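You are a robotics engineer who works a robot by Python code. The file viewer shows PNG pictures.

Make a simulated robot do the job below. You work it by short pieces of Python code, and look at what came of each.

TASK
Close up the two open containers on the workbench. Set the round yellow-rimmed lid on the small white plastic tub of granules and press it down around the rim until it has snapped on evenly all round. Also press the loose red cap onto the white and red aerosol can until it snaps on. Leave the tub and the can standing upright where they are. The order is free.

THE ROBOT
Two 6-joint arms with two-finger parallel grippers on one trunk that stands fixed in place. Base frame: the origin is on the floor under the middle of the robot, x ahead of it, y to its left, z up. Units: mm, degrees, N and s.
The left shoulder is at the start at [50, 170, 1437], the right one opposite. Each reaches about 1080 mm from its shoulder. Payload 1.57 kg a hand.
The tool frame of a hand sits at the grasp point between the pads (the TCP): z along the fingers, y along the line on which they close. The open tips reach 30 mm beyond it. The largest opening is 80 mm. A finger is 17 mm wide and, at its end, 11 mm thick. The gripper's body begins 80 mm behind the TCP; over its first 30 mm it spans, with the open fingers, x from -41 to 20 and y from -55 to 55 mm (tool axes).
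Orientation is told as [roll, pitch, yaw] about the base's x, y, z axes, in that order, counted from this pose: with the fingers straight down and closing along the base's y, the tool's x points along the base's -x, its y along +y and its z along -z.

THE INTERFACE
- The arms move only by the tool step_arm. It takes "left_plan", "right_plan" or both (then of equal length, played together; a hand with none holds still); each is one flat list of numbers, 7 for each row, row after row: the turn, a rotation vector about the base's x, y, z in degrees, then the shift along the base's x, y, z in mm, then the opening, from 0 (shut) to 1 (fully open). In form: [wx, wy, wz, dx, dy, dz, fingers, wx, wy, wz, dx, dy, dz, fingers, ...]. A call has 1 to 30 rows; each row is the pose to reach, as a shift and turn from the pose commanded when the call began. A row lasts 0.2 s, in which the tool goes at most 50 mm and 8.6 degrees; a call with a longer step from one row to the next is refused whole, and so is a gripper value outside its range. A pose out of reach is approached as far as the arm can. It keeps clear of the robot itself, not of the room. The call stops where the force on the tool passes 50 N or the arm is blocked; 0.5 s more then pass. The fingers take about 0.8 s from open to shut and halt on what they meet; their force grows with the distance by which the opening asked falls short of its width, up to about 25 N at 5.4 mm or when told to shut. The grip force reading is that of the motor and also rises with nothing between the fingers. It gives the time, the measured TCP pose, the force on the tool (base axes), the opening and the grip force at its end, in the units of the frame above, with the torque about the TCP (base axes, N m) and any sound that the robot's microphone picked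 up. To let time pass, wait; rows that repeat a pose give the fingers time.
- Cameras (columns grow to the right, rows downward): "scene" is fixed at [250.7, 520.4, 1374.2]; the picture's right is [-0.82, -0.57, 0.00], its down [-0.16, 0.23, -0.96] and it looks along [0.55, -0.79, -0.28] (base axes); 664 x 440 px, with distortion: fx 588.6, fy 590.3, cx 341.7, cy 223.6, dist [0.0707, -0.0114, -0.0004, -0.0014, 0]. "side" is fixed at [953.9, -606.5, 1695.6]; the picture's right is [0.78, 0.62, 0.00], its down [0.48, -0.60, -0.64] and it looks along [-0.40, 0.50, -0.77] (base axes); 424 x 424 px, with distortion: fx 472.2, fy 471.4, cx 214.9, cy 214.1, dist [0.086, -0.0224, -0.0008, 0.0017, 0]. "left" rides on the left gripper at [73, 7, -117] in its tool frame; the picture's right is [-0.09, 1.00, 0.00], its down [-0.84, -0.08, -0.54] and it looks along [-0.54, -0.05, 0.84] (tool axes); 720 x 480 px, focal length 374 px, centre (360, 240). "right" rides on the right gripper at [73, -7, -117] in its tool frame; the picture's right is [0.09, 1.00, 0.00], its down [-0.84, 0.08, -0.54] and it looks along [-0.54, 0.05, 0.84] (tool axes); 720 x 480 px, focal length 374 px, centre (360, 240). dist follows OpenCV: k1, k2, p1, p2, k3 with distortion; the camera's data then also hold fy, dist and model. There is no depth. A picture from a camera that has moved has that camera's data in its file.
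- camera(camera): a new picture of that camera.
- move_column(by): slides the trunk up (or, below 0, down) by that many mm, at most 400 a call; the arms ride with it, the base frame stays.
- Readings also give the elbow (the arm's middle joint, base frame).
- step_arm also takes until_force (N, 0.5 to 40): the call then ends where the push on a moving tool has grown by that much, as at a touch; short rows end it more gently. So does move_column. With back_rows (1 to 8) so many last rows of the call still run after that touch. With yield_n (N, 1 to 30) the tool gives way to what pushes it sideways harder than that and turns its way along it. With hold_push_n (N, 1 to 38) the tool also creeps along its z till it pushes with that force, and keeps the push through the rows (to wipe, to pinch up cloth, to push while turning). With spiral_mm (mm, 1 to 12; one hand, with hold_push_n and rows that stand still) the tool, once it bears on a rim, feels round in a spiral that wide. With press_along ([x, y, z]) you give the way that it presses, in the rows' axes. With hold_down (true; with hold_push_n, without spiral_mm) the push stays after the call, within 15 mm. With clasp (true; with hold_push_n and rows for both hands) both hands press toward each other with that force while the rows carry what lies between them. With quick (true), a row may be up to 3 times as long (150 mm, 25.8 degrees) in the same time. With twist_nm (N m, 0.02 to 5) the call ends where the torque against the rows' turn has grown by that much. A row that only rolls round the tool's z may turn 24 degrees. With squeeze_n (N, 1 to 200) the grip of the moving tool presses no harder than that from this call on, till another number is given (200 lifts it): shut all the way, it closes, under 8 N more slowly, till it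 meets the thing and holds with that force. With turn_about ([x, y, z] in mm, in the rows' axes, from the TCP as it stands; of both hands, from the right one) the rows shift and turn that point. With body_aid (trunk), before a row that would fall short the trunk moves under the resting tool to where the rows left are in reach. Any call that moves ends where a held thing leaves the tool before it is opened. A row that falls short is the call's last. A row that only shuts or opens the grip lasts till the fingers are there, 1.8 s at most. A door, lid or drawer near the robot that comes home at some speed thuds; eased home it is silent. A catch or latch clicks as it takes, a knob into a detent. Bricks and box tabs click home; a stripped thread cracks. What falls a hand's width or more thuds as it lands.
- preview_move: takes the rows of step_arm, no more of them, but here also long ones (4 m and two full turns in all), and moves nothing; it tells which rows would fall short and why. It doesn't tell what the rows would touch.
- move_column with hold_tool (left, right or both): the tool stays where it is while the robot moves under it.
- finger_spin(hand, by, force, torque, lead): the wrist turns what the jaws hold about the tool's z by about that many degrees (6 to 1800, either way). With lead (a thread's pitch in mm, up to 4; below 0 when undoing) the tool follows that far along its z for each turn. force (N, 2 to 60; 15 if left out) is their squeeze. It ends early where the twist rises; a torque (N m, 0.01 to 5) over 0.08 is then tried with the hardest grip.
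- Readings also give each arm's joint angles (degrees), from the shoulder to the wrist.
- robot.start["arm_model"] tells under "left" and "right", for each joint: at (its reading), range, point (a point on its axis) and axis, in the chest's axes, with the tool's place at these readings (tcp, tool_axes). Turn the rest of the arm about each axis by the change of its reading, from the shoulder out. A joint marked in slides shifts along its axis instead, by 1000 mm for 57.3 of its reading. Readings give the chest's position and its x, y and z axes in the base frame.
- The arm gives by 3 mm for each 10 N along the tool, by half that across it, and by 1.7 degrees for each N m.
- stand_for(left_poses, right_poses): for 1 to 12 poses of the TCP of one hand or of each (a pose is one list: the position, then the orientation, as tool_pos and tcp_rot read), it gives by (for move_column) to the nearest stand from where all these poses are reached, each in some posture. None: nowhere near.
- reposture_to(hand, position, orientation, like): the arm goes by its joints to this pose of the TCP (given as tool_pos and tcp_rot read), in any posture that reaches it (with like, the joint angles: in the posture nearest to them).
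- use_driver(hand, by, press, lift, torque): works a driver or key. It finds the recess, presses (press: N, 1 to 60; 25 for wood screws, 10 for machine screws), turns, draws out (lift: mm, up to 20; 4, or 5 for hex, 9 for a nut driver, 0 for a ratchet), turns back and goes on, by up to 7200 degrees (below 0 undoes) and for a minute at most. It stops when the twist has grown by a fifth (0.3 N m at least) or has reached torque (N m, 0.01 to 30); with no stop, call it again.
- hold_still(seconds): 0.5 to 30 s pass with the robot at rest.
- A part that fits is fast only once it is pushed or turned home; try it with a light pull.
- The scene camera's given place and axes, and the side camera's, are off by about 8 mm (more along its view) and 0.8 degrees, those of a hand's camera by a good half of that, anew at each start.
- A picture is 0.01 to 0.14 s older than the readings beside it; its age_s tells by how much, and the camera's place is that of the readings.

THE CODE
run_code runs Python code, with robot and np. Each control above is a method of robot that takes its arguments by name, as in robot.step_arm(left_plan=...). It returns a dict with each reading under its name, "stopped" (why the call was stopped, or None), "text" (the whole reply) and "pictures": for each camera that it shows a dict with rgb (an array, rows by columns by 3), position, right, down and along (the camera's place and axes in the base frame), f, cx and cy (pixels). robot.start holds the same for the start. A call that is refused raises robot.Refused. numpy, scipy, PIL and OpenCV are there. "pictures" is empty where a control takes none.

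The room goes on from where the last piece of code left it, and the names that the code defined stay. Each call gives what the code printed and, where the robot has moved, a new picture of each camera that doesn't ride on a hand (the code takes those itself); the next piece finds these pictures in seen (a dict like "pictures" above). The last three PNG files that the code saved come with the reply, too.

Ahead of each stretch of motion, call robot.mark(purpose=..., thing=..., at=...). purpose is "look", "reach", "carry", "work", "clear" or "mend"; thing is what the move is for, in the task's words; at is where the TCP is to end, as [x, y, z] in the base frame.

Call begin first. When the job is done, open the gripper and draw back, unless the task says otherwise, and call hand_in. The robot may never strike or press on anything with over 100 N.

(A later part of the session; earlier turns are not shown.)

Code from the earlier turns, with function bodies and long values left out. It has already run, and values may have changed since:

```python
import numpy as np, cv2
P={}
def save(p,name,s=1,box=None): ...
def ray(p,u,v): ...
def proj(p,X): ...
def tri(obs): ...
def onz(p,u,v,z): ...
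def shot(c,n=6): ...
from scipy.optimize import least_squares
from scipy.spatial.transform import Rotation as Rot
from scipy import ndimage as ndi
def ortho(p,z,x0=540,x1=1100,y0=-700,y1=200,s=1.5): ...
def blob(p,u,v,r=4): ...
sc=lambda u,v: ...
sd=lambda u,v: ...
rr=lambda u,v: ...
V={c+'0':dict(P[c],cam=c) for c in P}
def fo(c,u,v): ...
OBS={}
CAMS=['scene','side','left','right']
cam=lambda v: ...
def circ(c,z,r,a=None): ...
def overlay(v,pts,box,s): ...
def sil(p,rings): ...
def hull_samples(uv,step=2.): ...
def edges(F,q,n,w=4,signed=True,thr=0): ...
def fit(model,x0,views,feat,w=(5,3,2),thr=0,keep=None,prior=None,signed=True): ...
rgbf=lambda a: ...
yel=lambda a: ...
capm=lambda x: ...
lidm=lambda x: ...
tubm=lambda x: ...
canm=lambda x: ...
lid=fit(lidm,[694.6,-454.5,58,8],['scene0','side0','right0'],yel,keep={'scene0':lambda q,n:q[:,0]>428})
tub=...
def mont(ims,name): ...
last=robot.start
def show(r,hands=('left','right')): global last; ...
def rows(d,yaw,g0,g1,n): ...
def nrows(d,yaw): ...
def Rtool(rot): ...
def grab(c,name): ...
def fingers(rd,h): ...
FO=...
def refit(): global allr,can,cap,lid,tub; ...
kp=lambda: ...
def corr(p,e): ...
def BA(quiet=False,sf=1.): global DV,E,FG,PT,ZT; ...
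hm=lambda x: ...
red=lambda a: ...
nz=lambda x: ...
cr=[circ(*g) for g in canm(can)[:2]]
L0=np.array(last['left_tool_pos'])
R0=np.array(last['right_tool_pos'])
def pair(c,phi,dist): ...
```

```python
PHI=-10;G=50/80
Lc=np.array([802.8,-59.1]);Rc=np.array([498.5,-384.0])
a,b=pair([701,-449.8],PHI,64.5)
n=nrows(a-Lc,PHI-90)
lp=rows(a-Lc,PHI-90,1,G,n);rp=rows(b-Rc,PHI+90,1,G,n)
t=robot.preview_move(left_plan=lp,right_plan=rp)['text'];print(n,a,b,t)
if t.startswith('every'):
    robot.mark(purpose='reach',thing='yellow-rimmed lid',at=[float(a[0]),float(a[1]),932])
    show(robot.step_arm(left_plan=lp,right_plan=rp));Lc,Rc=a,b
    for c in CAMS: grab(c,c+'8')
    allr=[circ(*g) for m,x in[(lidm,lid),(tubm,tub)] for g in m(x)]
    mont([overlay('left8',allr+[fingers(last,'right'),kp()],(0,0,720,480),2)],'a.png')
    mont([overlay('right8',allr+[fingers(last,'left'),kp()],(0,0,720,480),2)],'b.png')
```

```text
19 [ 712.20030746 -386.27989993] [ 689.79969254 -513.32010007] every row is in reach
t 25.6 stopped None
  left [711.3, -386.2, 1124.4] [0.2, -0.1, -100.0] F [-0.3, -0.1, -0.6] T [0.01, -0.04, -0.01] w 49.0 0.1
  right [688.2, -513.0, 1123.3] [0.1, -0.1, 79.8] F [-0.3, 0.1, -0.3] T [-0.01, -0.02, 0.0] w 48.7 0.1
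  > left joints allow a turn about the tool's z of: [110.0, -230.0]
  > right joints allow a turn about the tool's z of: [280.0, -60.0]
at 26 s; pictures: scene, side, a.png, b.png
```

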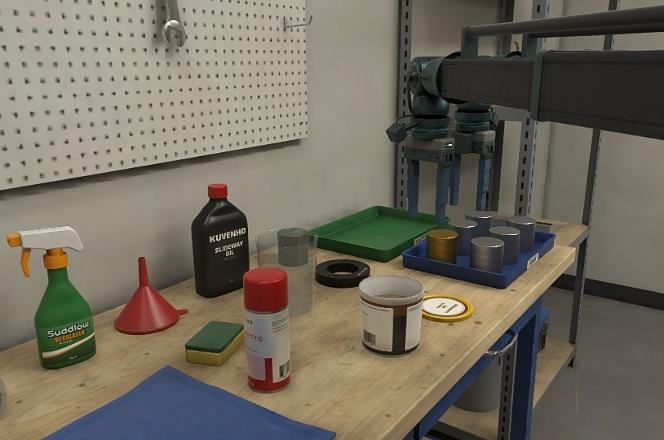

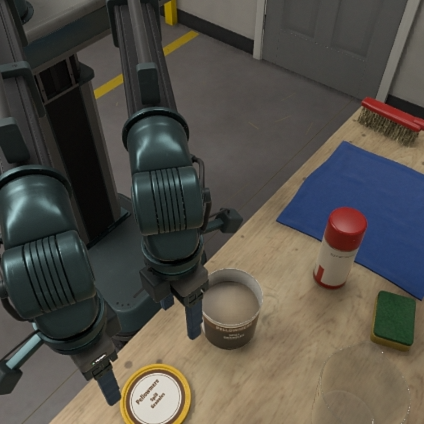

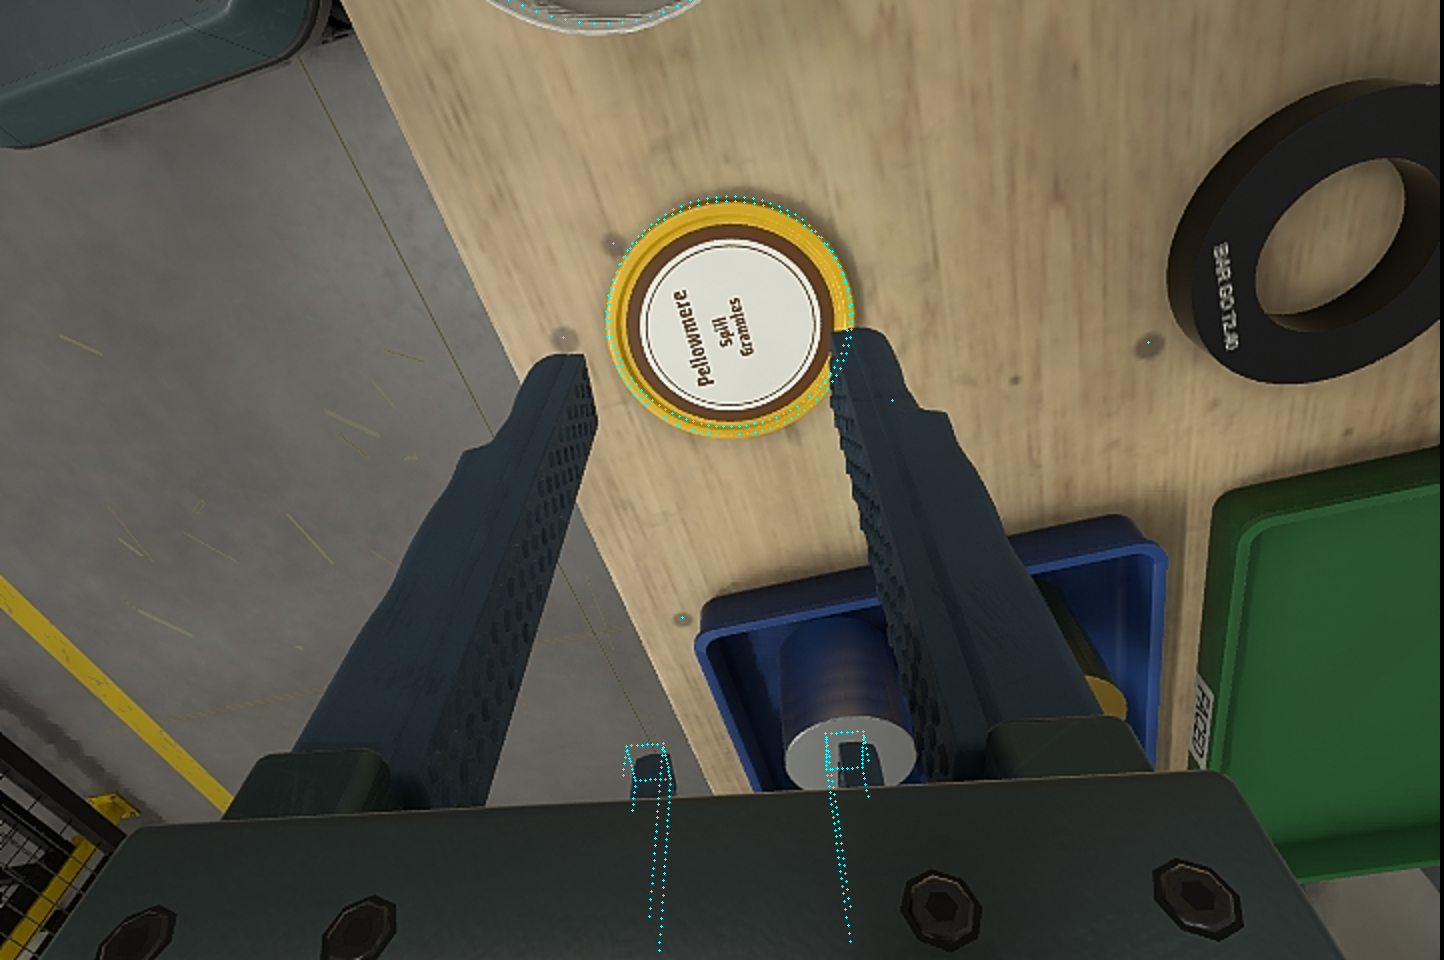

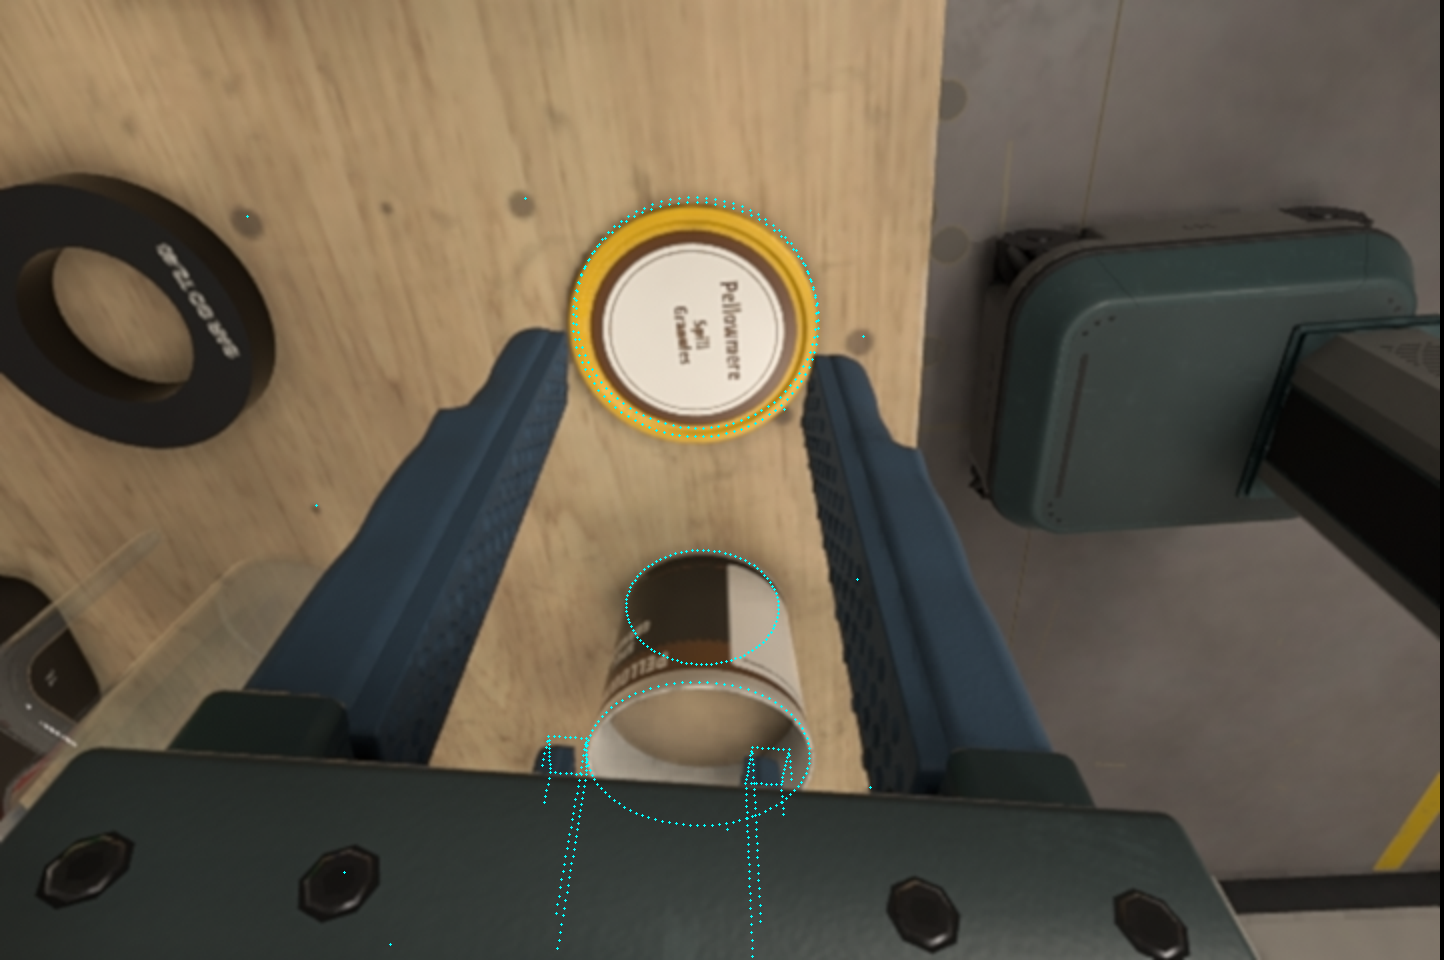

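```python
for k,uv,r in[('A',(564,339),9),('L',(683,620),8),('M',(1149,345),11)]: OBS[k]['left8']=blob(V['left8'],uv[0]/2-.5,uv[1]/2-.5,r) if k!='A' else (281.7,169.2)
for k,uv,r in[('A',(860,341),8),('F',(522,204),9),('M',(247,223),11),('G',(316,509),4)]: OBS[k]['right8']=blob(V['right8'],uv[0]/2-.5,uv[1]/2-.5,r) if k!='A' else (429.6,170.3)
OBS['N']={'left8':blob(V['left8'],1015/2-.5,380/2-.5,4),'right8':blob(V['right8'],386/2-.5,208/2-.5,5)}
print({k:(o.get('left8'),o.get('right8')) for k,o in OBS.items()})
BA(sf=.2);print({k:v.round(2).tolist() for k,v in DV.items()});refit()
fit(lidm,lid,['left8','right8'],yel,keep={'left8':lambda q,n:~((q[:,0]>412)&(q[:,1]>160))})
mont([overlay('left8',[fingers(last,'right')],(300,355,460,410),8)],'a.png')
mont([overlay('right8',[fingers(last,'left')],(255,355,415,410),8)],'b.png')
mont([overlay('left8',[],(270,85,450,235),7)],'c.png')
```

```text
{'A': ((281.7, 169.2), (429.6, 170.3)), 'B': (None, None), 'C': (None, None), 'D': (None, None), 'E': (None, None), 'F': (None, (np.float64(260.59), np.float64(102.03))), 'G': (None, (np.float64(157.28), np.float64(254.34))), 'H': (None, None), 'I': (None, None), 'J': (None, None), 'K': (None, None), 'L': ((np.float64(341.18), np.float64(309.43)), None), 'M': ((np.float64(574.64), np.float64(172.58)), (np.float64(122.7), np.float64(111.25))), 'N': ((np.float64(507.1), np.float64(189.7)), (np.float64(192.86), np.float64(103.85)))}
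scene [ -6.3   -1.93 -11.58   0.15  -0.19   0.05  -0.06] +- [1.7  1.62 2.44 0.09 0.1  0.06 0.19]
side [-3.14 -3.44 -2.82  0.44 -0.02 -0.28 -0.02] +- [3.37 3.85 2.62 0.24 0.21 0.14 0.2 ]
left [ 4.26  3.85  6.44 -0.16 -0.49 -0.07 -0.07] +- [0.31 0.51 1.13 0.11 0.1  0.07 0.17]
right [ 3.16  4.83  7.7   0.23  0.16 -0.25  0.01] +- [0.29 0.54 1.12 0.12 0.09 0.07 0.17]
table 900.2 1.0 cost 33.5 fg [-0.35  0.18  0.66  0.06] bad []
{'left0': [-0.03, 0.31, -0.14, -0.04, -0.01, 0.02, 0.0], 'right0': [0.06, 0.9, -0.22, -0.03, -0.02, -0.04, 0.0], 'left1': [-0.53, 0.42, -0.08, -0.03, -0.02, -0.05, 0.0], 'left2': [-0.14, 0.55, 0.98, -0.03, 0.01, 0.0, 0.0], 'right2': [0.2, 0.29, 0.84, -0.01, -0.01, -0.01, 0.0], 'left3': [0.17, -0.32, -0.17, 0.01, 0.0, 0.0, 0.0], 'left4': [-0.18, -0.56, -0.73, 0.04, -0.02, -0.0, 0.0], 'right4': [1.19, -0.12, 0.01, 0.02, 0.09, -0.03, 0.0], 'left8': [-0.31, -0.65, 0.28, 0.04, -0.02, -0.07, 0.0], 'right8': [0.96, -1.21, -0.85, 0.06, 0.02, 0.06, 0.0]}
[ 660.9 -100.1   31.8   44. ] n {'scene0': 82, 'side0': 57, 'right0': 97, 'left1': 110} med 0.11
[ 701.4 -449.9   56.8    9. ] n {'scene0': 52, 'side0': 79, 'right0': 129, 'left1': 163} med 0.21
[801.6 -58.9  32.  127.2 159.6] n {'scene0': 137, 'side0': 91, 'left0': 194, 'left1': 145} med 0.52
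[ 701.  -449.5   56.9   10.1] n {'left8': 171, 'right8': 191} med 0.29
at 26 s; pictures: a.png, b.png, c.png
```

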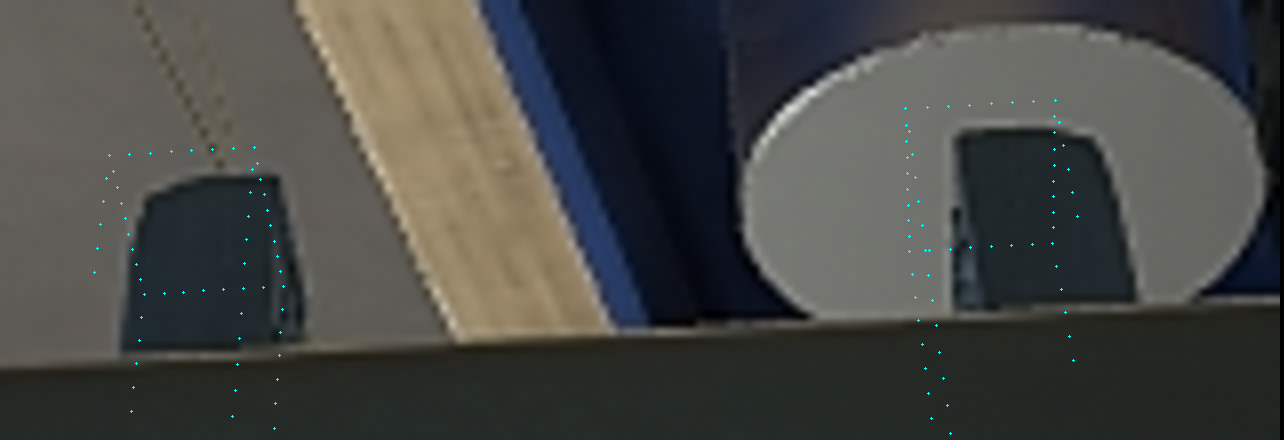

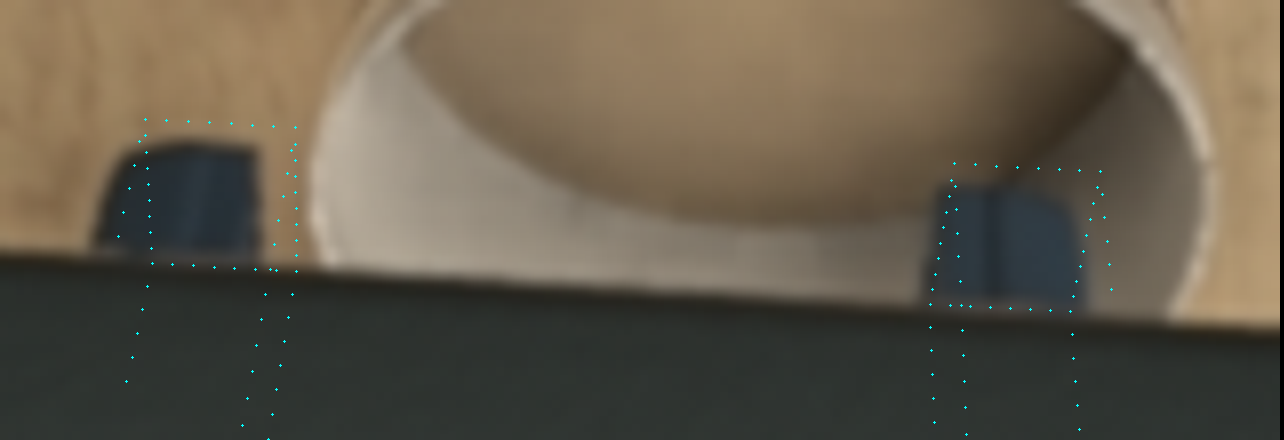

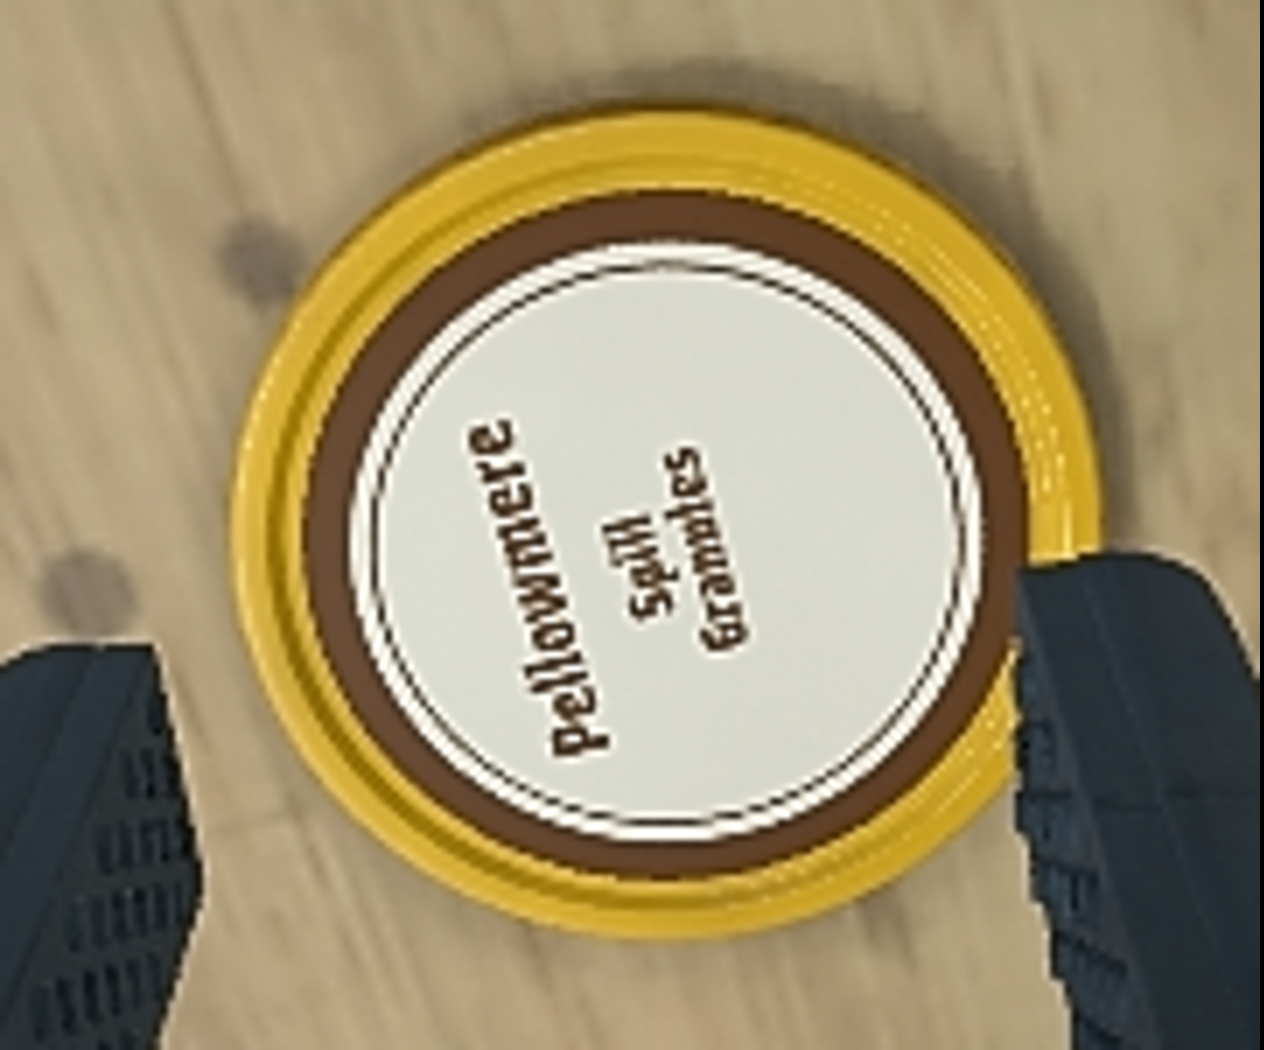

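```python
r=robot.camera(camera='left');print(r['text'][:1500])
def tcp_from(p,h):
    Rc_=np.c_[p['right'],p['down'],p['along']]
    p0=P[h];rd=robot.start
    T=Rtool(rd[h+'_tcp_rot']);M=T.T@np.c_[p0['right'],p0['down'],p0['along']];off=T.T@(p0['position']-np.array(rd[h+'_tool_pos']))
    R=Rc_@M.T;return (p['position']-R@off).round(1),Rot.from_matrix(R@np.diag([-1,1,-1.])).as_euler('xyz',degrees=True).round(2),off.round(1)
for v in V:
    h=V[v]['cam']
    if h in('left','right'): print(v,*tcp_from(V[v],h),V[v]['rd'][h+'_tool_pos'],V[v]['rd'][h+'_tcp_rot'])
```

```text
taken
left0 [ 793.8  169.7 1214.4] [-0.1  0.2 -0.1] [  73.5    6.3 -116.4] [793.8, 169.7, 1214.4] [-0.1, 0.2, -0.1]
right0 [ 498.7 -384.1 1215.1] [-0.   0.1  0. ] [  75.    -3.6 -117.3] [498.7, -384.1, 1215.1] [0.0, 0.1, 0.0]
left1 [ 656.  -104.4 1215.3] [ 0.13  0.24 -0.15] [  73.5    6.3 -116.4] [656.7, -103.8, 1215.9] [0.0, 0.2, -0.1]
left2 [ 654.4 -104.3 1017. ] [ 0.    0.23 -0.14] [  73.5    6.3 -116.4] [654.7, -104.2, 1015.7] [0.0, 0.2, -0.1]
right2 [ 498.8 -385.5 1017.6] [0.02 0.23 0.12] [  75.    -3.6 -117.3] [497.9, -384.2, 1017.1] [0.1, 0.1, 0.1]
left3 [ 661.2 -100.7  945.1] [-0.19  0.22 -0.15] [  73.5    6.3 -116.4] [660.7, -100.1, 944.0] [-0.2, 0.2, -0.1]
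left4 [ 801.9  -58.8 1120.1] [ 0.02 -0.17 -0.13] [  73.5    6.3 -116.4] [801.5, -57.7, 1121.5] [0.1, -0.1, 0.0]
right4 [ 499.7 -386.4 1121.3] [-0.05  0.1  -0.02] [  75.    -3.6 -117.3] [498.7, -384.4, 1120.8] [0.1, 0.1, 0.0]
left5 [ 803.6  -59.1 1074.5] [ 0.01 -0.02 -0.13] [  73.5    6.3 -116.4] [801.1, -58.4, 1073.9] [0.1, -0.1, 0.0]
left6 [ 802.   -60.5 1073.8] [ 0.01  0.   -0.19] [  73.5    6.3 -116.4] [801.2, -59.7, 1072.9] [0.1, 0.0, 0.0]
left7 [ 803.7  -57.5 1077.5] [ 0.08 -0.07 -0.14] [  73.5    6.3 -116.4] [803.2, -58.2, 1077.3] [0.1, -0.1, 0.0]
left8 [ 712.6 -387.  1125.5] [   0.19   -0.04 -100.3 ] [  73.5    6.3 -116.4] [711.3, -386.2, 1124.4] [0.2, -0.1, -100.0]
right8 [ 692.3 -511.7 1126. ] [ 0.08 -0.01 79.82] [  75.    -3.6 -117.3] [688.2, -513.0, 1123.3] [0.1, -0.1, 79.8]
at 26 s; pictures: none, as the robot has not moved
```

```python
RAW={v:dict(p,rd=dict(p['rd'])) for v,p in V.items()}
MNT={}
for h in('left','right'):
    offs=[];Ms=[]
    for v,p in RAW.items():
        if p['cam']==h:
            T=Rtool(p['rd'][h+'_tcp_rot']);offs.append(T.T@(p['position']-np.array(p['rd'][h+'_tool_pos'])));Ms.append(T.T@np.c_[p['right'],p['down'],p['along']])
    print(h,np.round(offs,1).tolist(),np.mean(offs,0))
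    MNT[h]=(np.array([73,7 if h=='left' else -7,-117.]),Rot.from_matrix(Ms).mean().as_matrix())
def settle(tag):
    rd=None
    for h in('left','right'):
        if h+tag in RAW:
            p=RAW[h+tag]
            if rd is None: rd=dict(p['rd'])
            off,M=MNT[h];R=np.c_[p['right'],p['down'],p['along']]@M.T
            R=Rot.from_matrix([R,Rtool(rd[h+'_tcp_rot'])]).mean().as_matrix()
            t=(p['position']-R@off+np.array(rd[h+'_tool_pos']))/2
            rd[h+'_tool_pos']=t;rd[h+'_tcp_rot']=Rot.from_matrix(R@np.diag([-1,1,-1.])).as_euler('xyz',degrees=True)
            q=V[h+tag];q['position']=t+R@off;q['right'],q['down'],q['along']=(R@M).T
    for c in CAMS:
        if c+tag in V: V[c+tag]['rd']=rd
for tag in '012345678': settle(tag)
def graball(tag,cs=CAMS):
    for c in cs: grab(c,c+tag);RAW[c+tag]=dict(V[c+tag],rd=dict(V[c+tag]['rd']))
    settle(tag)
FO+=[('left8','right',-1,1,(300+277/8-.5,355+175/8-.5)),('left8','right',-1,-1,(300+955/8-.5,355+132/8-.5)),
('right8','left',-1,1,(255+257/8-.5,355+145/8-.5)),('right8','left',-1,-1,(255+940/8-.5,355+183/8-.5)),
('left8','left',1,-1,(270+157/7-.5,85+644/7-.5)),('left8','left',1,1,(270+1018/7-.5,85+569/7-.5)),('left8','left',-1,-1,(270+205/7-.5,85+893/7-.5))]
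BA(sf=.2);print({k:v.round(2).tolist() for k,v in DV.items()});refit()
fit(lidm,lid,['left8','right8'],yel,keep={'left8':lambda q,n:~((q[:,0]>412)&(q[:,1]>160))})
def tcp(v):
    h=V[v]['cam'];p=V[v];return (p['rd'][h+'_tool_pos']+np.c_[p['right'],p['down'],p['along']]@DV.get(v,np.zeros(7))[:3]).round(1)
print(tcp('left8'),tcp('right8'))
```

```text
left [[73.5, 6.3, -116.4], [74.1, 5.5, -115.8], [73.7, 6.2, -117.7], [73.0, 5.8, -117.5], [73.2, 5.5, -114.8], [70.8, 5.9, -117.0], [72.7, 5.9, -117.3], [72.9, 7.2, -116.6], [72.8, 8.0, -117.5]] [  72.9775893     6.248077   -116.73824112]
right [[75.0, -3.6, -117.3], [73.8, -4.8, -118.0], [74.0, -5.3, -117.8], [72.8, -7.3, -120.1]] [  73.90819591   -5.24998161 -118.29245028]
scene [ -7.37  -1.5  -10.24   0.13  -0.05   0.1   -0.06] +- [1.66 1.61 2.38 0.09 0.09 0.06 0.19]
side [-4.03 -3.87 -0.09  0.42  0.01 -0.15 -0.01] +- [3.42 3.84 2.55 0.24 0.21 0.13 0.2 ]
left [ 3.25  2.27  7.1  -0.23 -0.56  0.06 -0.03] +- [0.29 0.45 0.85 0.1  0.1  0.06 0.17]
right [ 7.36  3.95  6.96  0.25 -0.05 -0.13  0.07] +- [0.28 0.48 0.82 0.11 0.09 0.07 0.17]
table 900.0 0.9 cost 33.4 fg [-0.34 -0.05  0.6   0.01] bad []
{'left0': [-0.09, 0.56, -0.2, -0.04, -0.01, -0.02, 0.0], 'right0': [0.13, 0.46, -0.14, -0.01, -0.0, -0.03, 0.0], 'left1': [-0.17, -0.2, 0.02, 0.01, 0.03, -0.03, 0.0], 'left2': [0.31, 0.74, 0.33, -0.03, 0.02, -0.0, 0.0], 'right2': [-0.56, -0.05, 0.74, 0.01, -0.03, 0.01, 0.0], 'left3': [0.48, -0.04, -0.04, 0.0, 0.01, 0.01, 0.0], 'left4': [-0.55, -0.58, -0.31, 0.04, -0.05, -0.0, 0.0], 'right4': [0.21, -0.27, -0.03, 0.03, 0.03, -0.03, 0.0], 'left8': [-0.59, -0.0, 0.2, 0.0, -0.04, -0.02, 0.0], 'right8': [0.03, 0.13, -0.28, -0.0, -0.01, 0.03, 0.0]}
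[ 660.1 -100.2   31.7   44. ] n {'scene0': 82, 'side0': 57, 'right0': 97, 'left1': 110} med 0.19
[ 699.7 -449.4   56.7    9. ] n {'scene0': 52, 'side0': 79, 'right0': 129, 'left1': 163} med 0.21
[800.6 -59.5  31.9 127.  159.3] n {'scene0': 137, 'side0': 91, 'left0': 194, 'left1': 144} med 0.49
[ 699.2 -449.1   56.8   10. ] n {'left8': 171, 'right8': 191} med 0.3
[ 711.2 -386.3 1124.5] [ 688.3 -513.  1125.2]
at 26 s; pictures: none, as the robot has not moved
```

```python
robot.mark(purpose='reach',thing='yellow-rimmed lid',at=[711,-386,932])
show(robot.move_column(by=-178));print(last['trunk travel left (down, up)'])
graball('9')
allr=[circ(*g) for m,x in[(lidm,lid)] for g in m(x)]
mont([overlay('left9',allr+[kp()],(0,0,720,480),2)],'a.png')
mont([overlay('right9',allr+[kp()],(0,0,720,480),2)],'b.png')
mont([overlay('scene9',allr,(340,200,520,340),7)],'c.png')
```

```text
t 28.2 stopped None
  left [712.3, -384.6, 947.1] [0.2, -0.2, -99.9] F [0.0, 0.5, -0.6] T [0.01, -0.03, 0.0] w 49.0 0.1
  right [688.7, -513.6, 946.7] [0.1, -0.1, 79.8] F [-0.3, 0.6, 0.5] T [-0.03, -0.02, 0.02] w 48.7 0.0
[-674.0, 296.0]
at 28 s; pictures: scene, side, a.png, b.png, c.png
```

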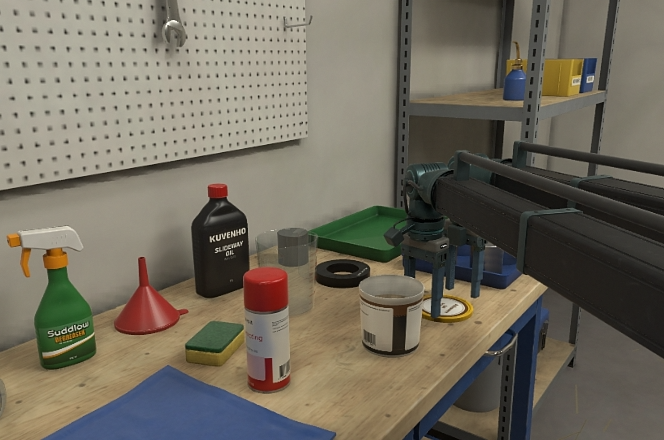

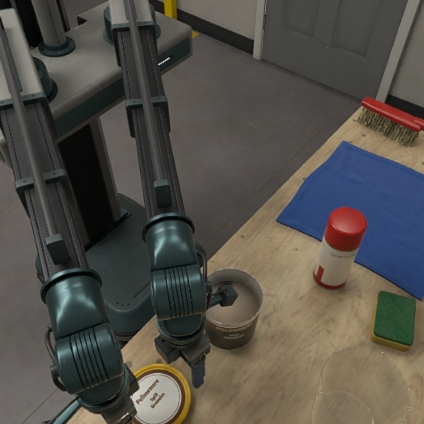

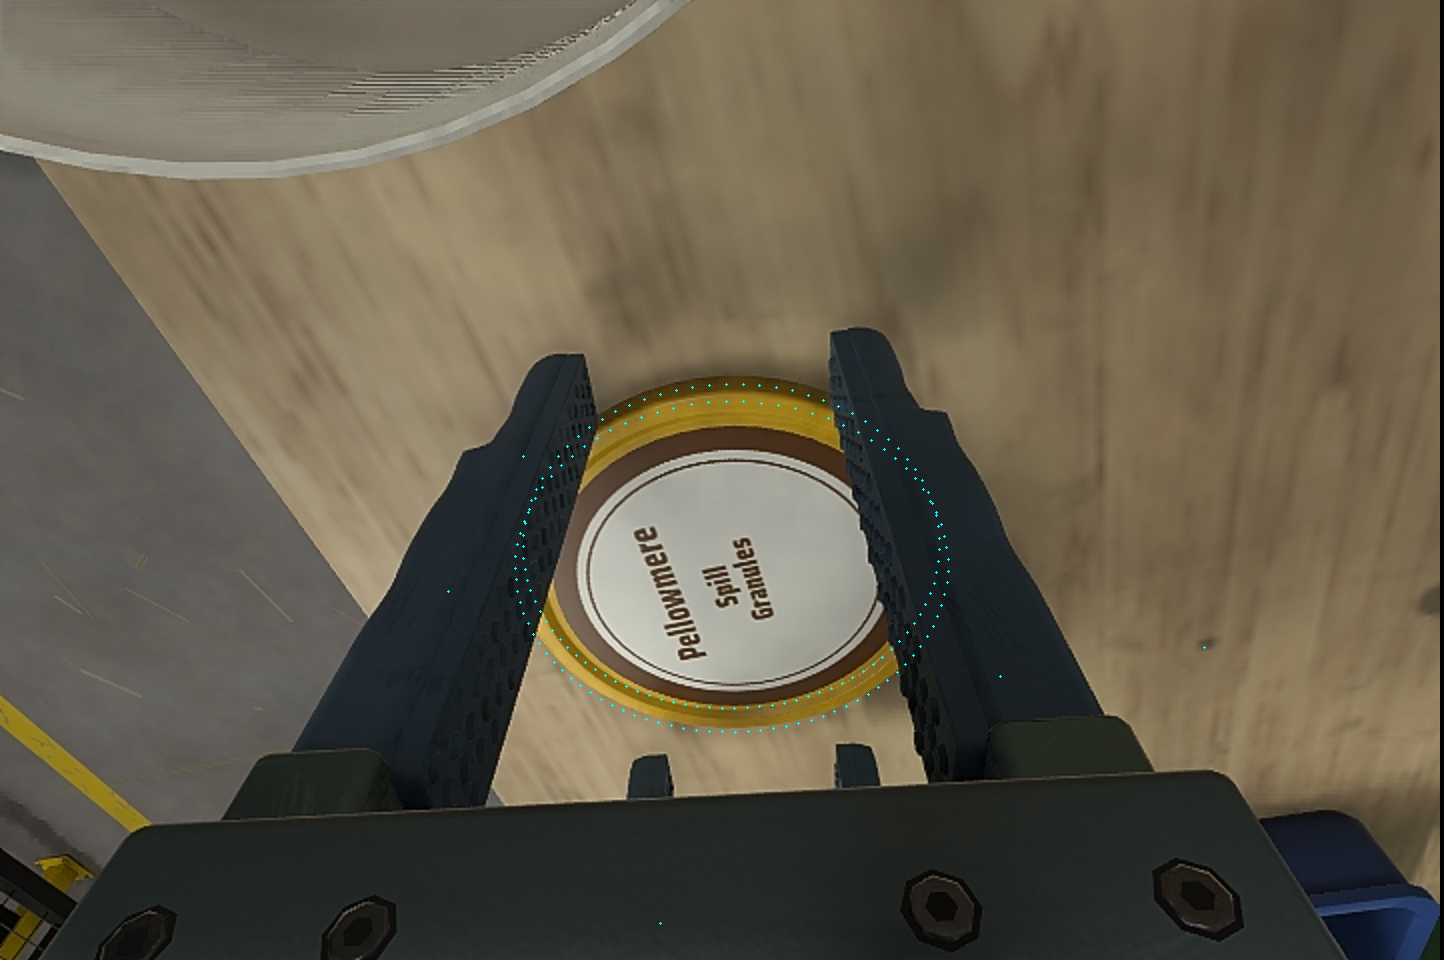

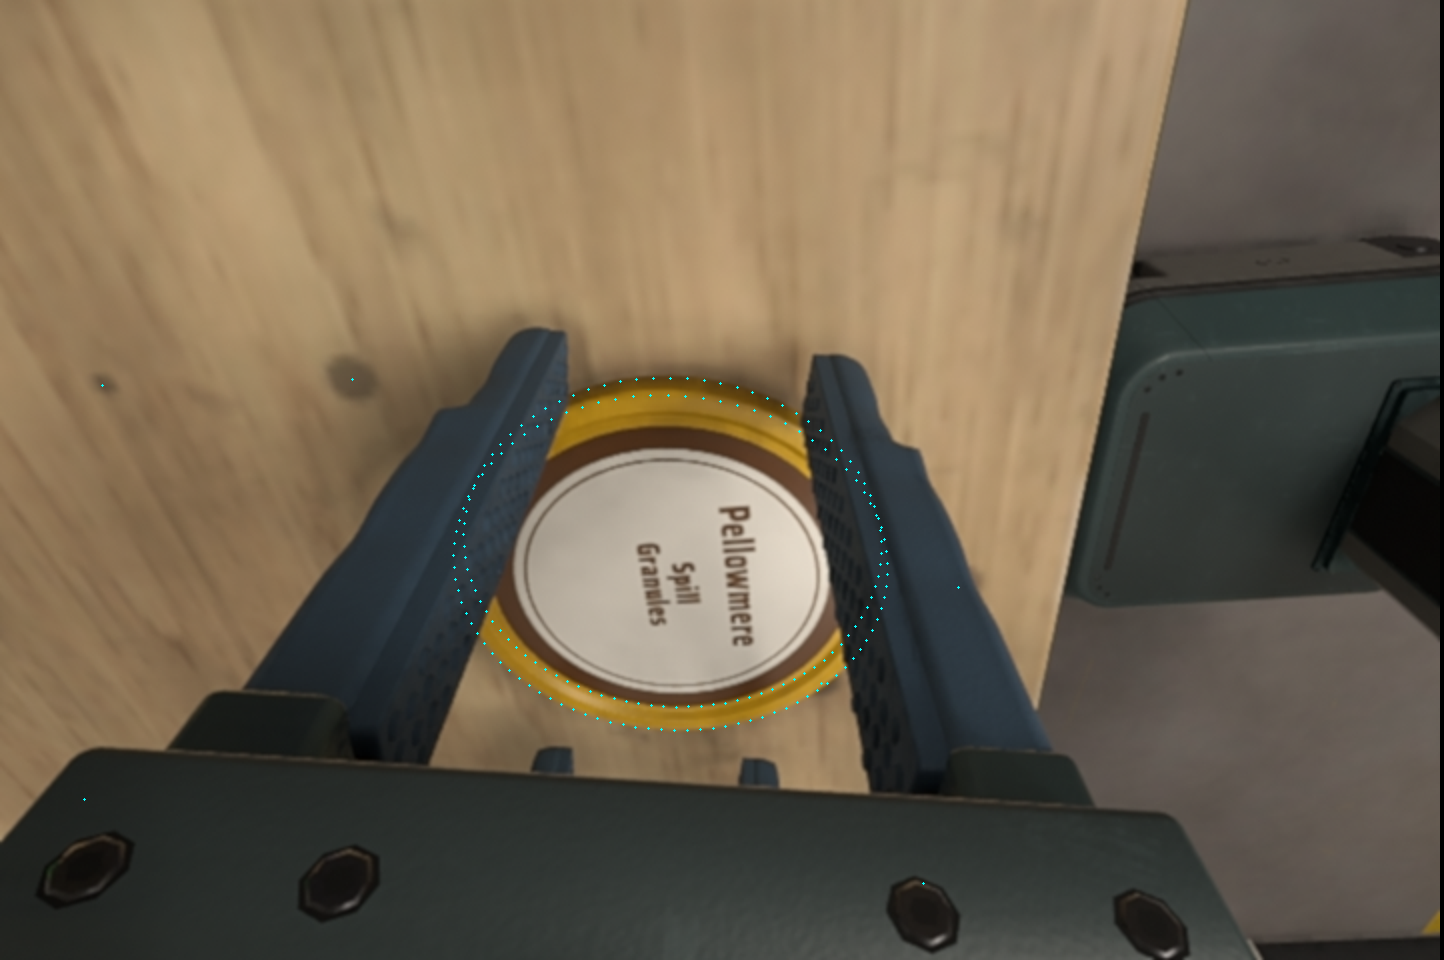

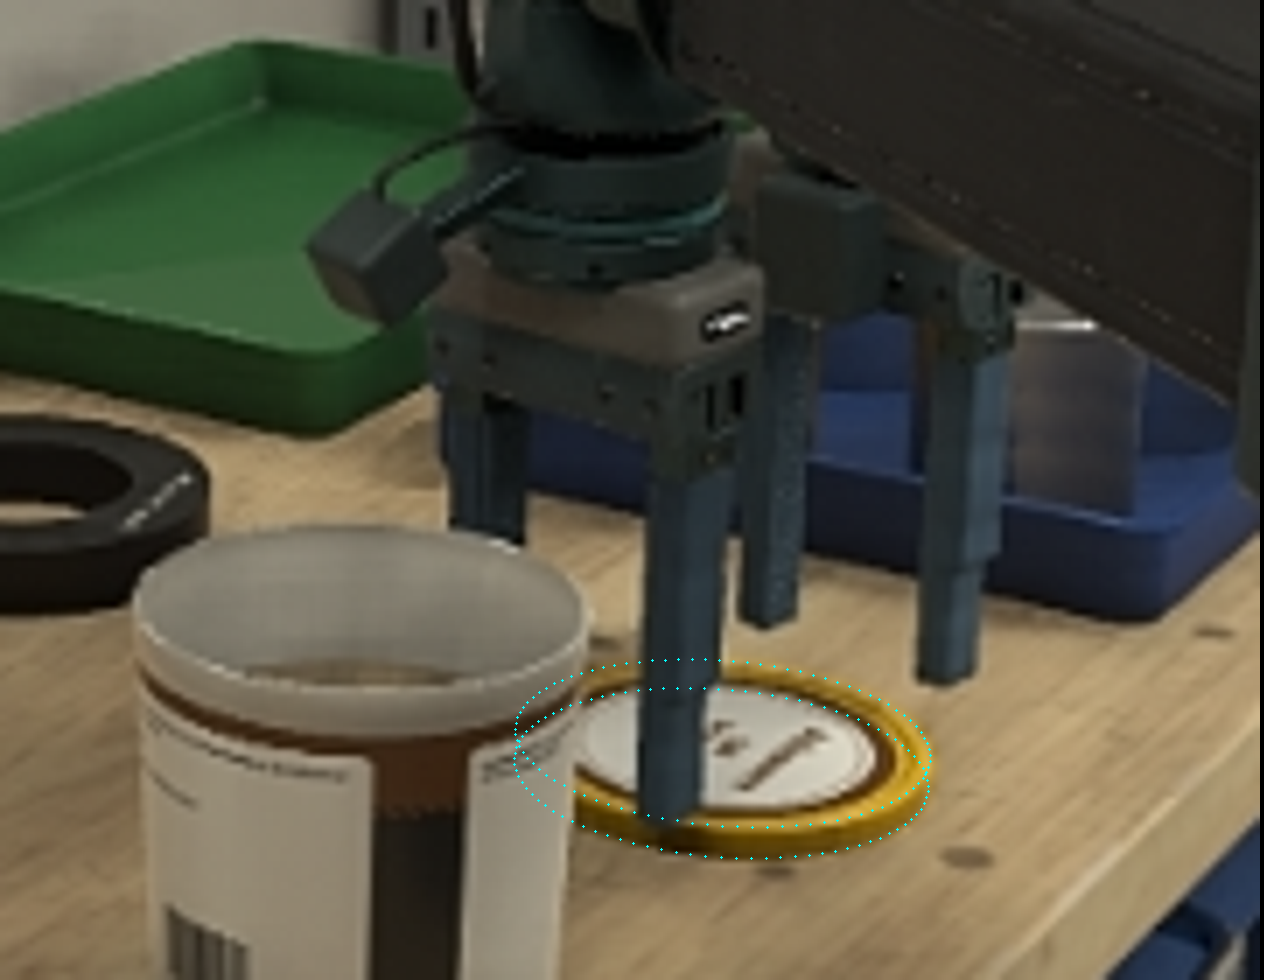

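```python
OBS['N']['left9']=blob(V['left9'],1207/2-.5,643/2-.5,6);OBS['N']['right9']=blob(V['right9'],104/2-.5,384/2-.5,7);OBS['F']['right9']=blob(V['right9'],352/2-.5,378/2-.5,15)
def fitc(x0,views,feat,w=(5,3,2),thr=5,keep=None,prior=None,signed=True,quiet=False):
    x=np.array(x0,float);C={v:cam(v) for v in views};Fs={v:feat(C[v]['rgb'].astype(float)) for v in views}
    for ww in w:
        ed={}
        for v in views:
            q,n=hull_samples(proj(C[v],circ(x[:2],x[2],x[3],np.arange(0,360,2))))
            if keep and v in keep: m=keep[v](q,n);q,n=q[m],n[m]
            ed[v]=edges(Fs[v],q,n,ww,signed,thr)
        def res(x):
            r=[(ed[v][0]*ed[v][1]).sum(1)-(ed[v][1]@proj(C[v],circ(x[:2],x[2],x[3],np.arange(0,360,1))).T).max(1) for v in views]
            if prior: r.append(np.array(prior(x)))
            return np.concatenate(r)
        s=least_squares(res,x,loss='cauchy',f_scale=.4);x=s.x
    if not quiet: print(x.round(2),{v:len(ed[v][0]) for v in views},'med',np.median(abs(s.fun)).round(2))
    return x
blue=lambda a:a[...,2]
BA(quiet=True,sf=.2)
lab=fitc([699.4,-449.2,908,39.5],['left8','right8','left1','right0','right4'],blue,thr=12)
for v in['left8','right8','left9','right9']:
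    x=fitc(lab,[v],blue,w=(7,3,2),thr=12,prior=lambda x:[(x[3]-lab[3])*1000]);print('   rel',(x[:3]-tcp(v)).round(1),tcp(v))
print(tub)
rim=[circ(tub,ZT+tub[3],tub[2])]
mont([overlay('left1',rim,(115,95,275,240),7)],'a.png')
mont([overlay('scene0',rim,(352,268,432,308),9),overlay('side0',rim,(190,260,270,335),9)],'b.png')
mont([overlay('right8',rim,(280,325,420,400),5),overlay('right0',rim,(380,250,490,345),6)],'c.png')
```

```text
table 899.9 0.8 cost 37.4 fg [-0.35 -0.11  0.56  0.01] bad []
[ 699.6  -448.75  907.76   42.05] {'left8': 140, 'right8': 139, 'left1': 117, 'right0': 94, 'right4': 108} med 0.2
[ 699.33 -450.08  905.31   42.05] {'left8': 139} med 0.1
   rel [ -11.9  -64.  -219.2] [ 711.2 -386.1 1124.5]
[ 699.64 -448.78  908.03   42.05] {'right8': 139} med 0.01
   rel [  11.3   64.1 -217.3] [ 688.3 -512.9 1125.3]
[ 699.66 -450.11  906.16   42.05] {'left9': 188} med 0.1
   rel [-12.1 -65.  -40.9] [ 711.8 -385.1  947.1]
[ 700.5  -448.85  906.35   42.05] {'right9': 221} med 0.1
   rel [ 11.6  64.7 -40.8] [ 688.9 -513.5  947.2]
[ 715.6592101  -269.48266904   53.9485828   106.53585556   45.86953969]
at 28 s; pictures: a.png, b.png, c.png
```

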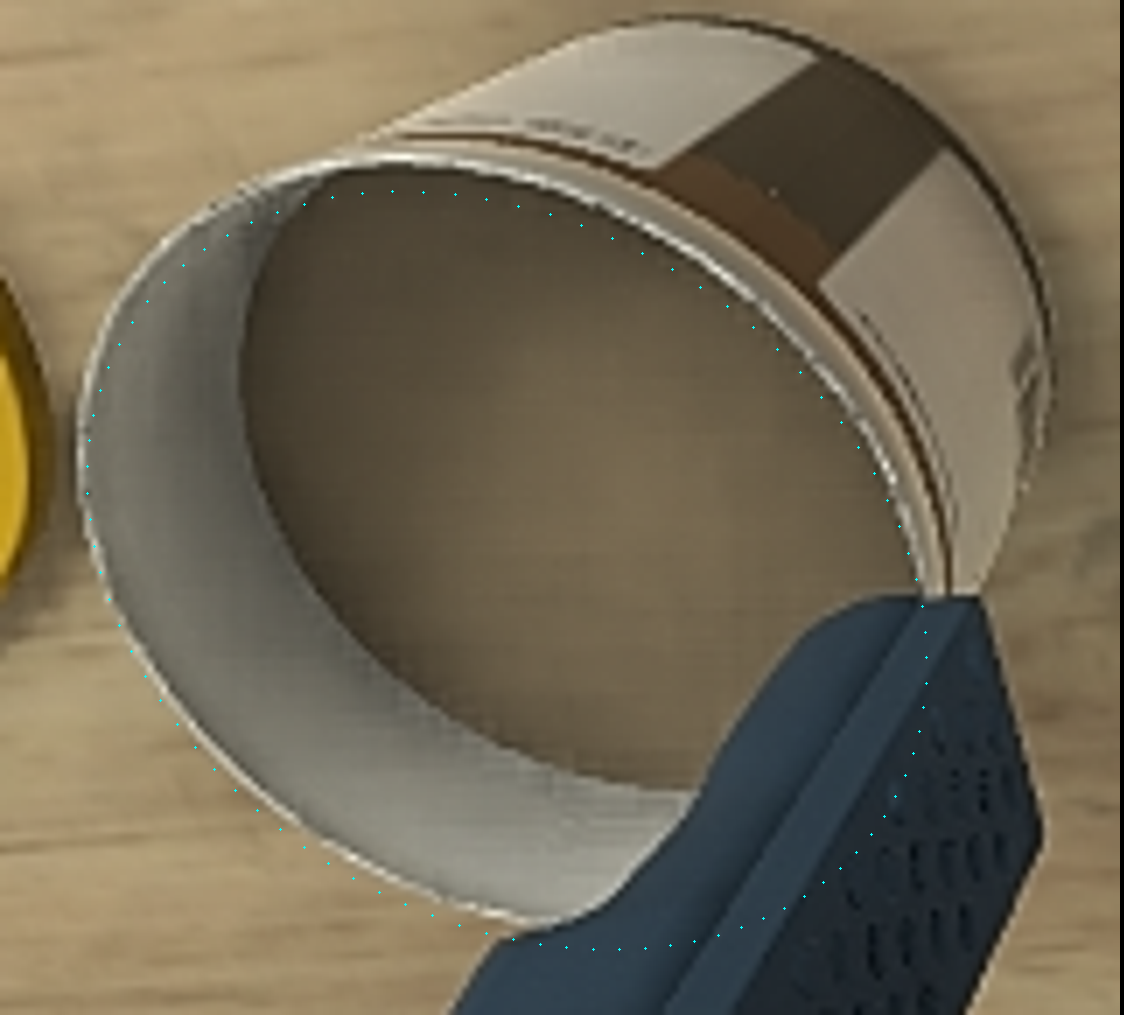

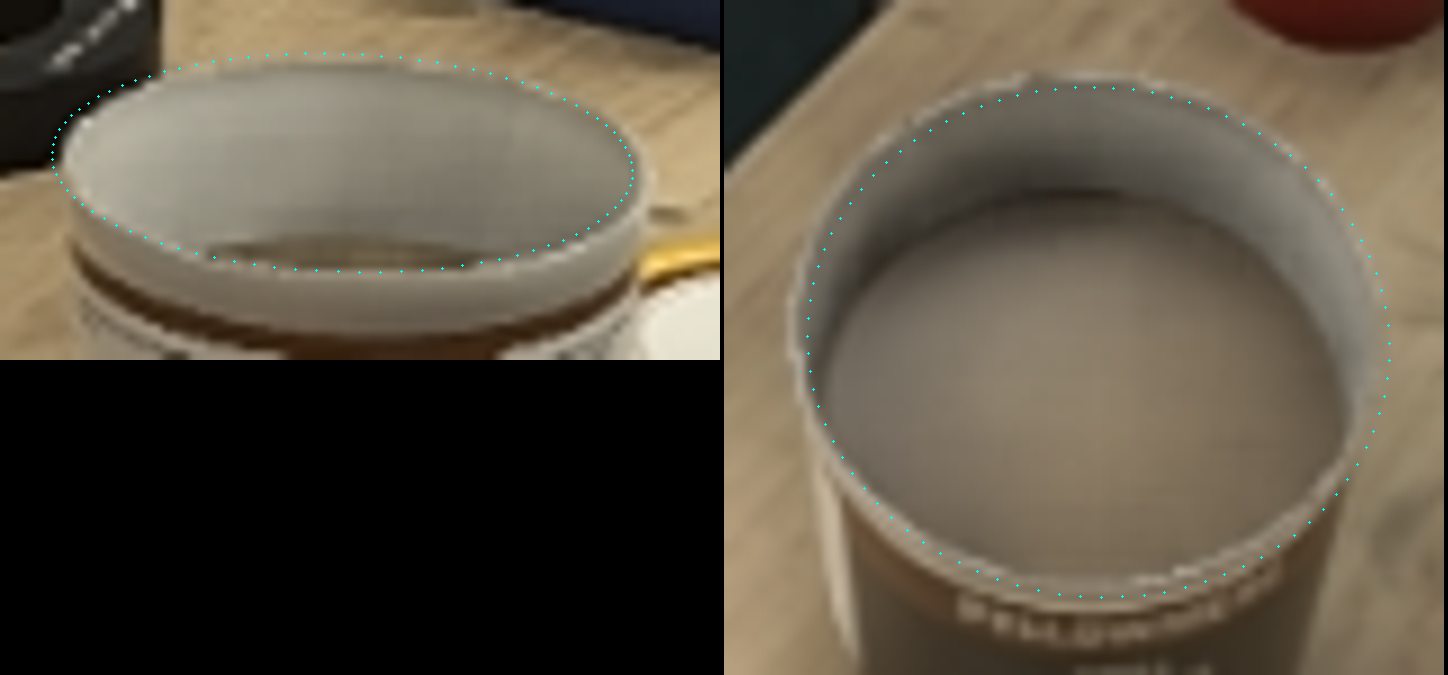

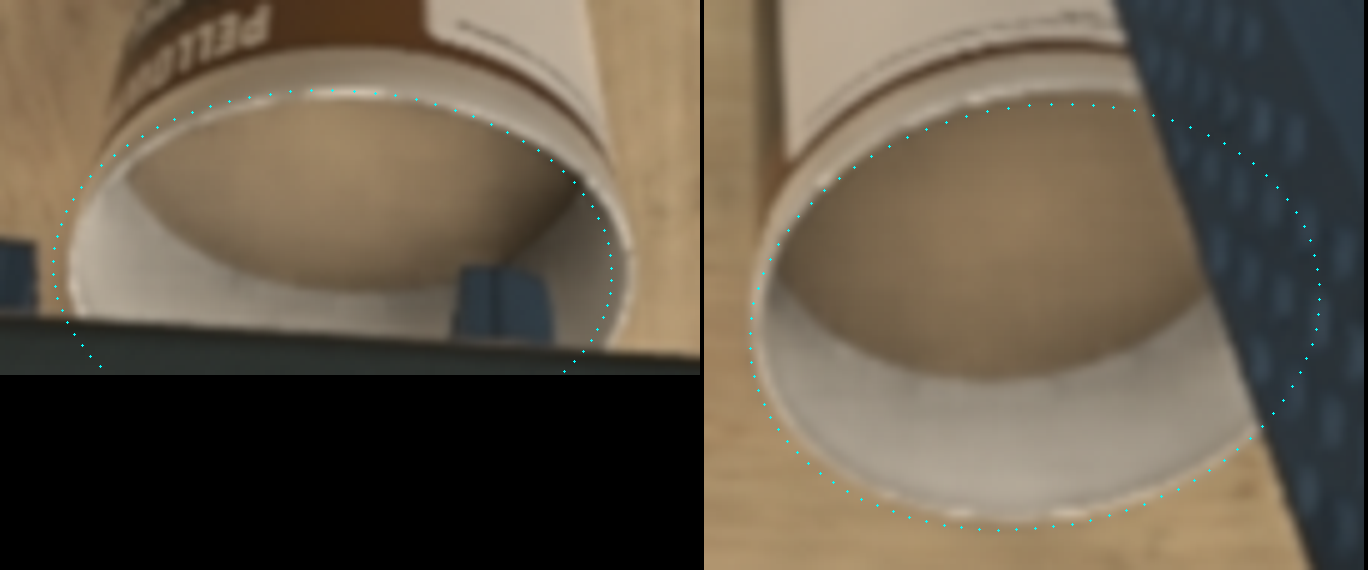

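```python
def ridge_fit(x0,views,keep={},w=(5,3,2),prior=None):
    x=np.array(x0,float);C={v:cam(v) for v in views}
    for ww in w:
        ed={};s=np.arange(-ww-3,ww+3.01,.1)
        for v in views:
            F=C[v]['rgb'][...,2].astype(float);q,n=hull_samples(proj(C[v],circ(x[:2],x[2],x[3],np.arange(0,360,2))))
            m=(q[:,0]>8)&(q[:,1]>8)&(q[:,0]<F.shape[1]-8)&(q[:,1]<F.shape[0]-8)
            if v in keep:m&=keep[v](q,n)
            Q=[];N=[]
            for a,b in zip(q[m],n[m]):
                xy=a+s[:,None]*b;f=ndi.map_coordinates(F,xy.T[::-1],order=1);g=-ndi.gaussian_filter1d(f-f.mean(),8,order=2,mode='nearest')[30:-30]*100
                i=g.argmax()
                if 0<i<len(g)-1 and g[i]>4:Q.append(xy[i+30]);N.append(b)
            ed[v]=(np.array(Q).reshape(-1,2),np.array(N).reshape(-1,2))
        res=lambda x:np.concatenate([(ed[v][0]*ed[v][1]).sum(1)-(ed[v][1]@proj(C[v],circ(x[:2],x[2],x[3],np.arange(0,360,1))).T).max(1) for v in views]+([np.array(prior(x))] if prior else []))
        r=least_squares(res,x,loss='cauchy',f_scale=.4);x=r.x
    print(x.round(2),{v:len(ed[v][0]) for v in views},np.median(abs(r.fun)).round(2));return x
kk={'right0':lambda q,n:q[:,0]<435+(q[:,1]-222)*.33,'right8':lambda q,n:q[:,1]<384,'left1':lambda q,n:q[:,0]+q[:,1]<408,'left2':lambda q,n:q[:,1]<310}
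RIM=ridge_fit([712.5,-269.5,1006,54],['left1','scene0','side0','right0','right8','left8','left2'],kk)
ridge_fit(RIM,['scene0','side0'],kk);ridge_fit(RIM,['left1','right0','right8','left8','left2'],kk)
robot.mark(purpose='reach',thing='yellow-rimmed lid',at=[711,-386,931.5])
show(robot.move_column(by=-15.5,until_force=4));print(last['trunk travel left (down, up)'])
graball('10')
mont([overlay('left10',[],(230,130,500,410),2.5),overlay('right10',[],(210,130,480,410),2.5)],'a.png')
mont([overlay('scene10',[],(400,270,500,335),12)],'c.png')
```

```text
[ 711.8  -268.82 1006.45   54.08] {'left1': 127, 'scene0': 70, 'side0': 90, 'right0': 89, 'right8': 79, 'left8': 35, 'left2': 57} 0.21
[ 712.14 -269.11 1006.43   54.59] {'scene0': 71, 'side0': 86} 0.2
[ 711.77 -268.8  1006.45   54.04] {'left1': 127, 'right0': 89, 'right8': 78, 'left8': 35, 'left2': 57} 0.2
t 29.9 stopped None
  left [712.3, -386.5, 931.9] [0.2, -0.1, -99.9] F [-0.5, 0.7, 0.1] T [-0.01, 0.0, -0.01] w 49.0 0.1
  right [691.0, -514.4, 931.7] [0.1, -0.1, 79.8] F [-0.5, 0.6, 0.0] T [-0.01, -0.02, 0.02] w 48.7 0.0
[-658.0, 312.0]
at 30 s; pictures: scene, side, a.png, c.png
```

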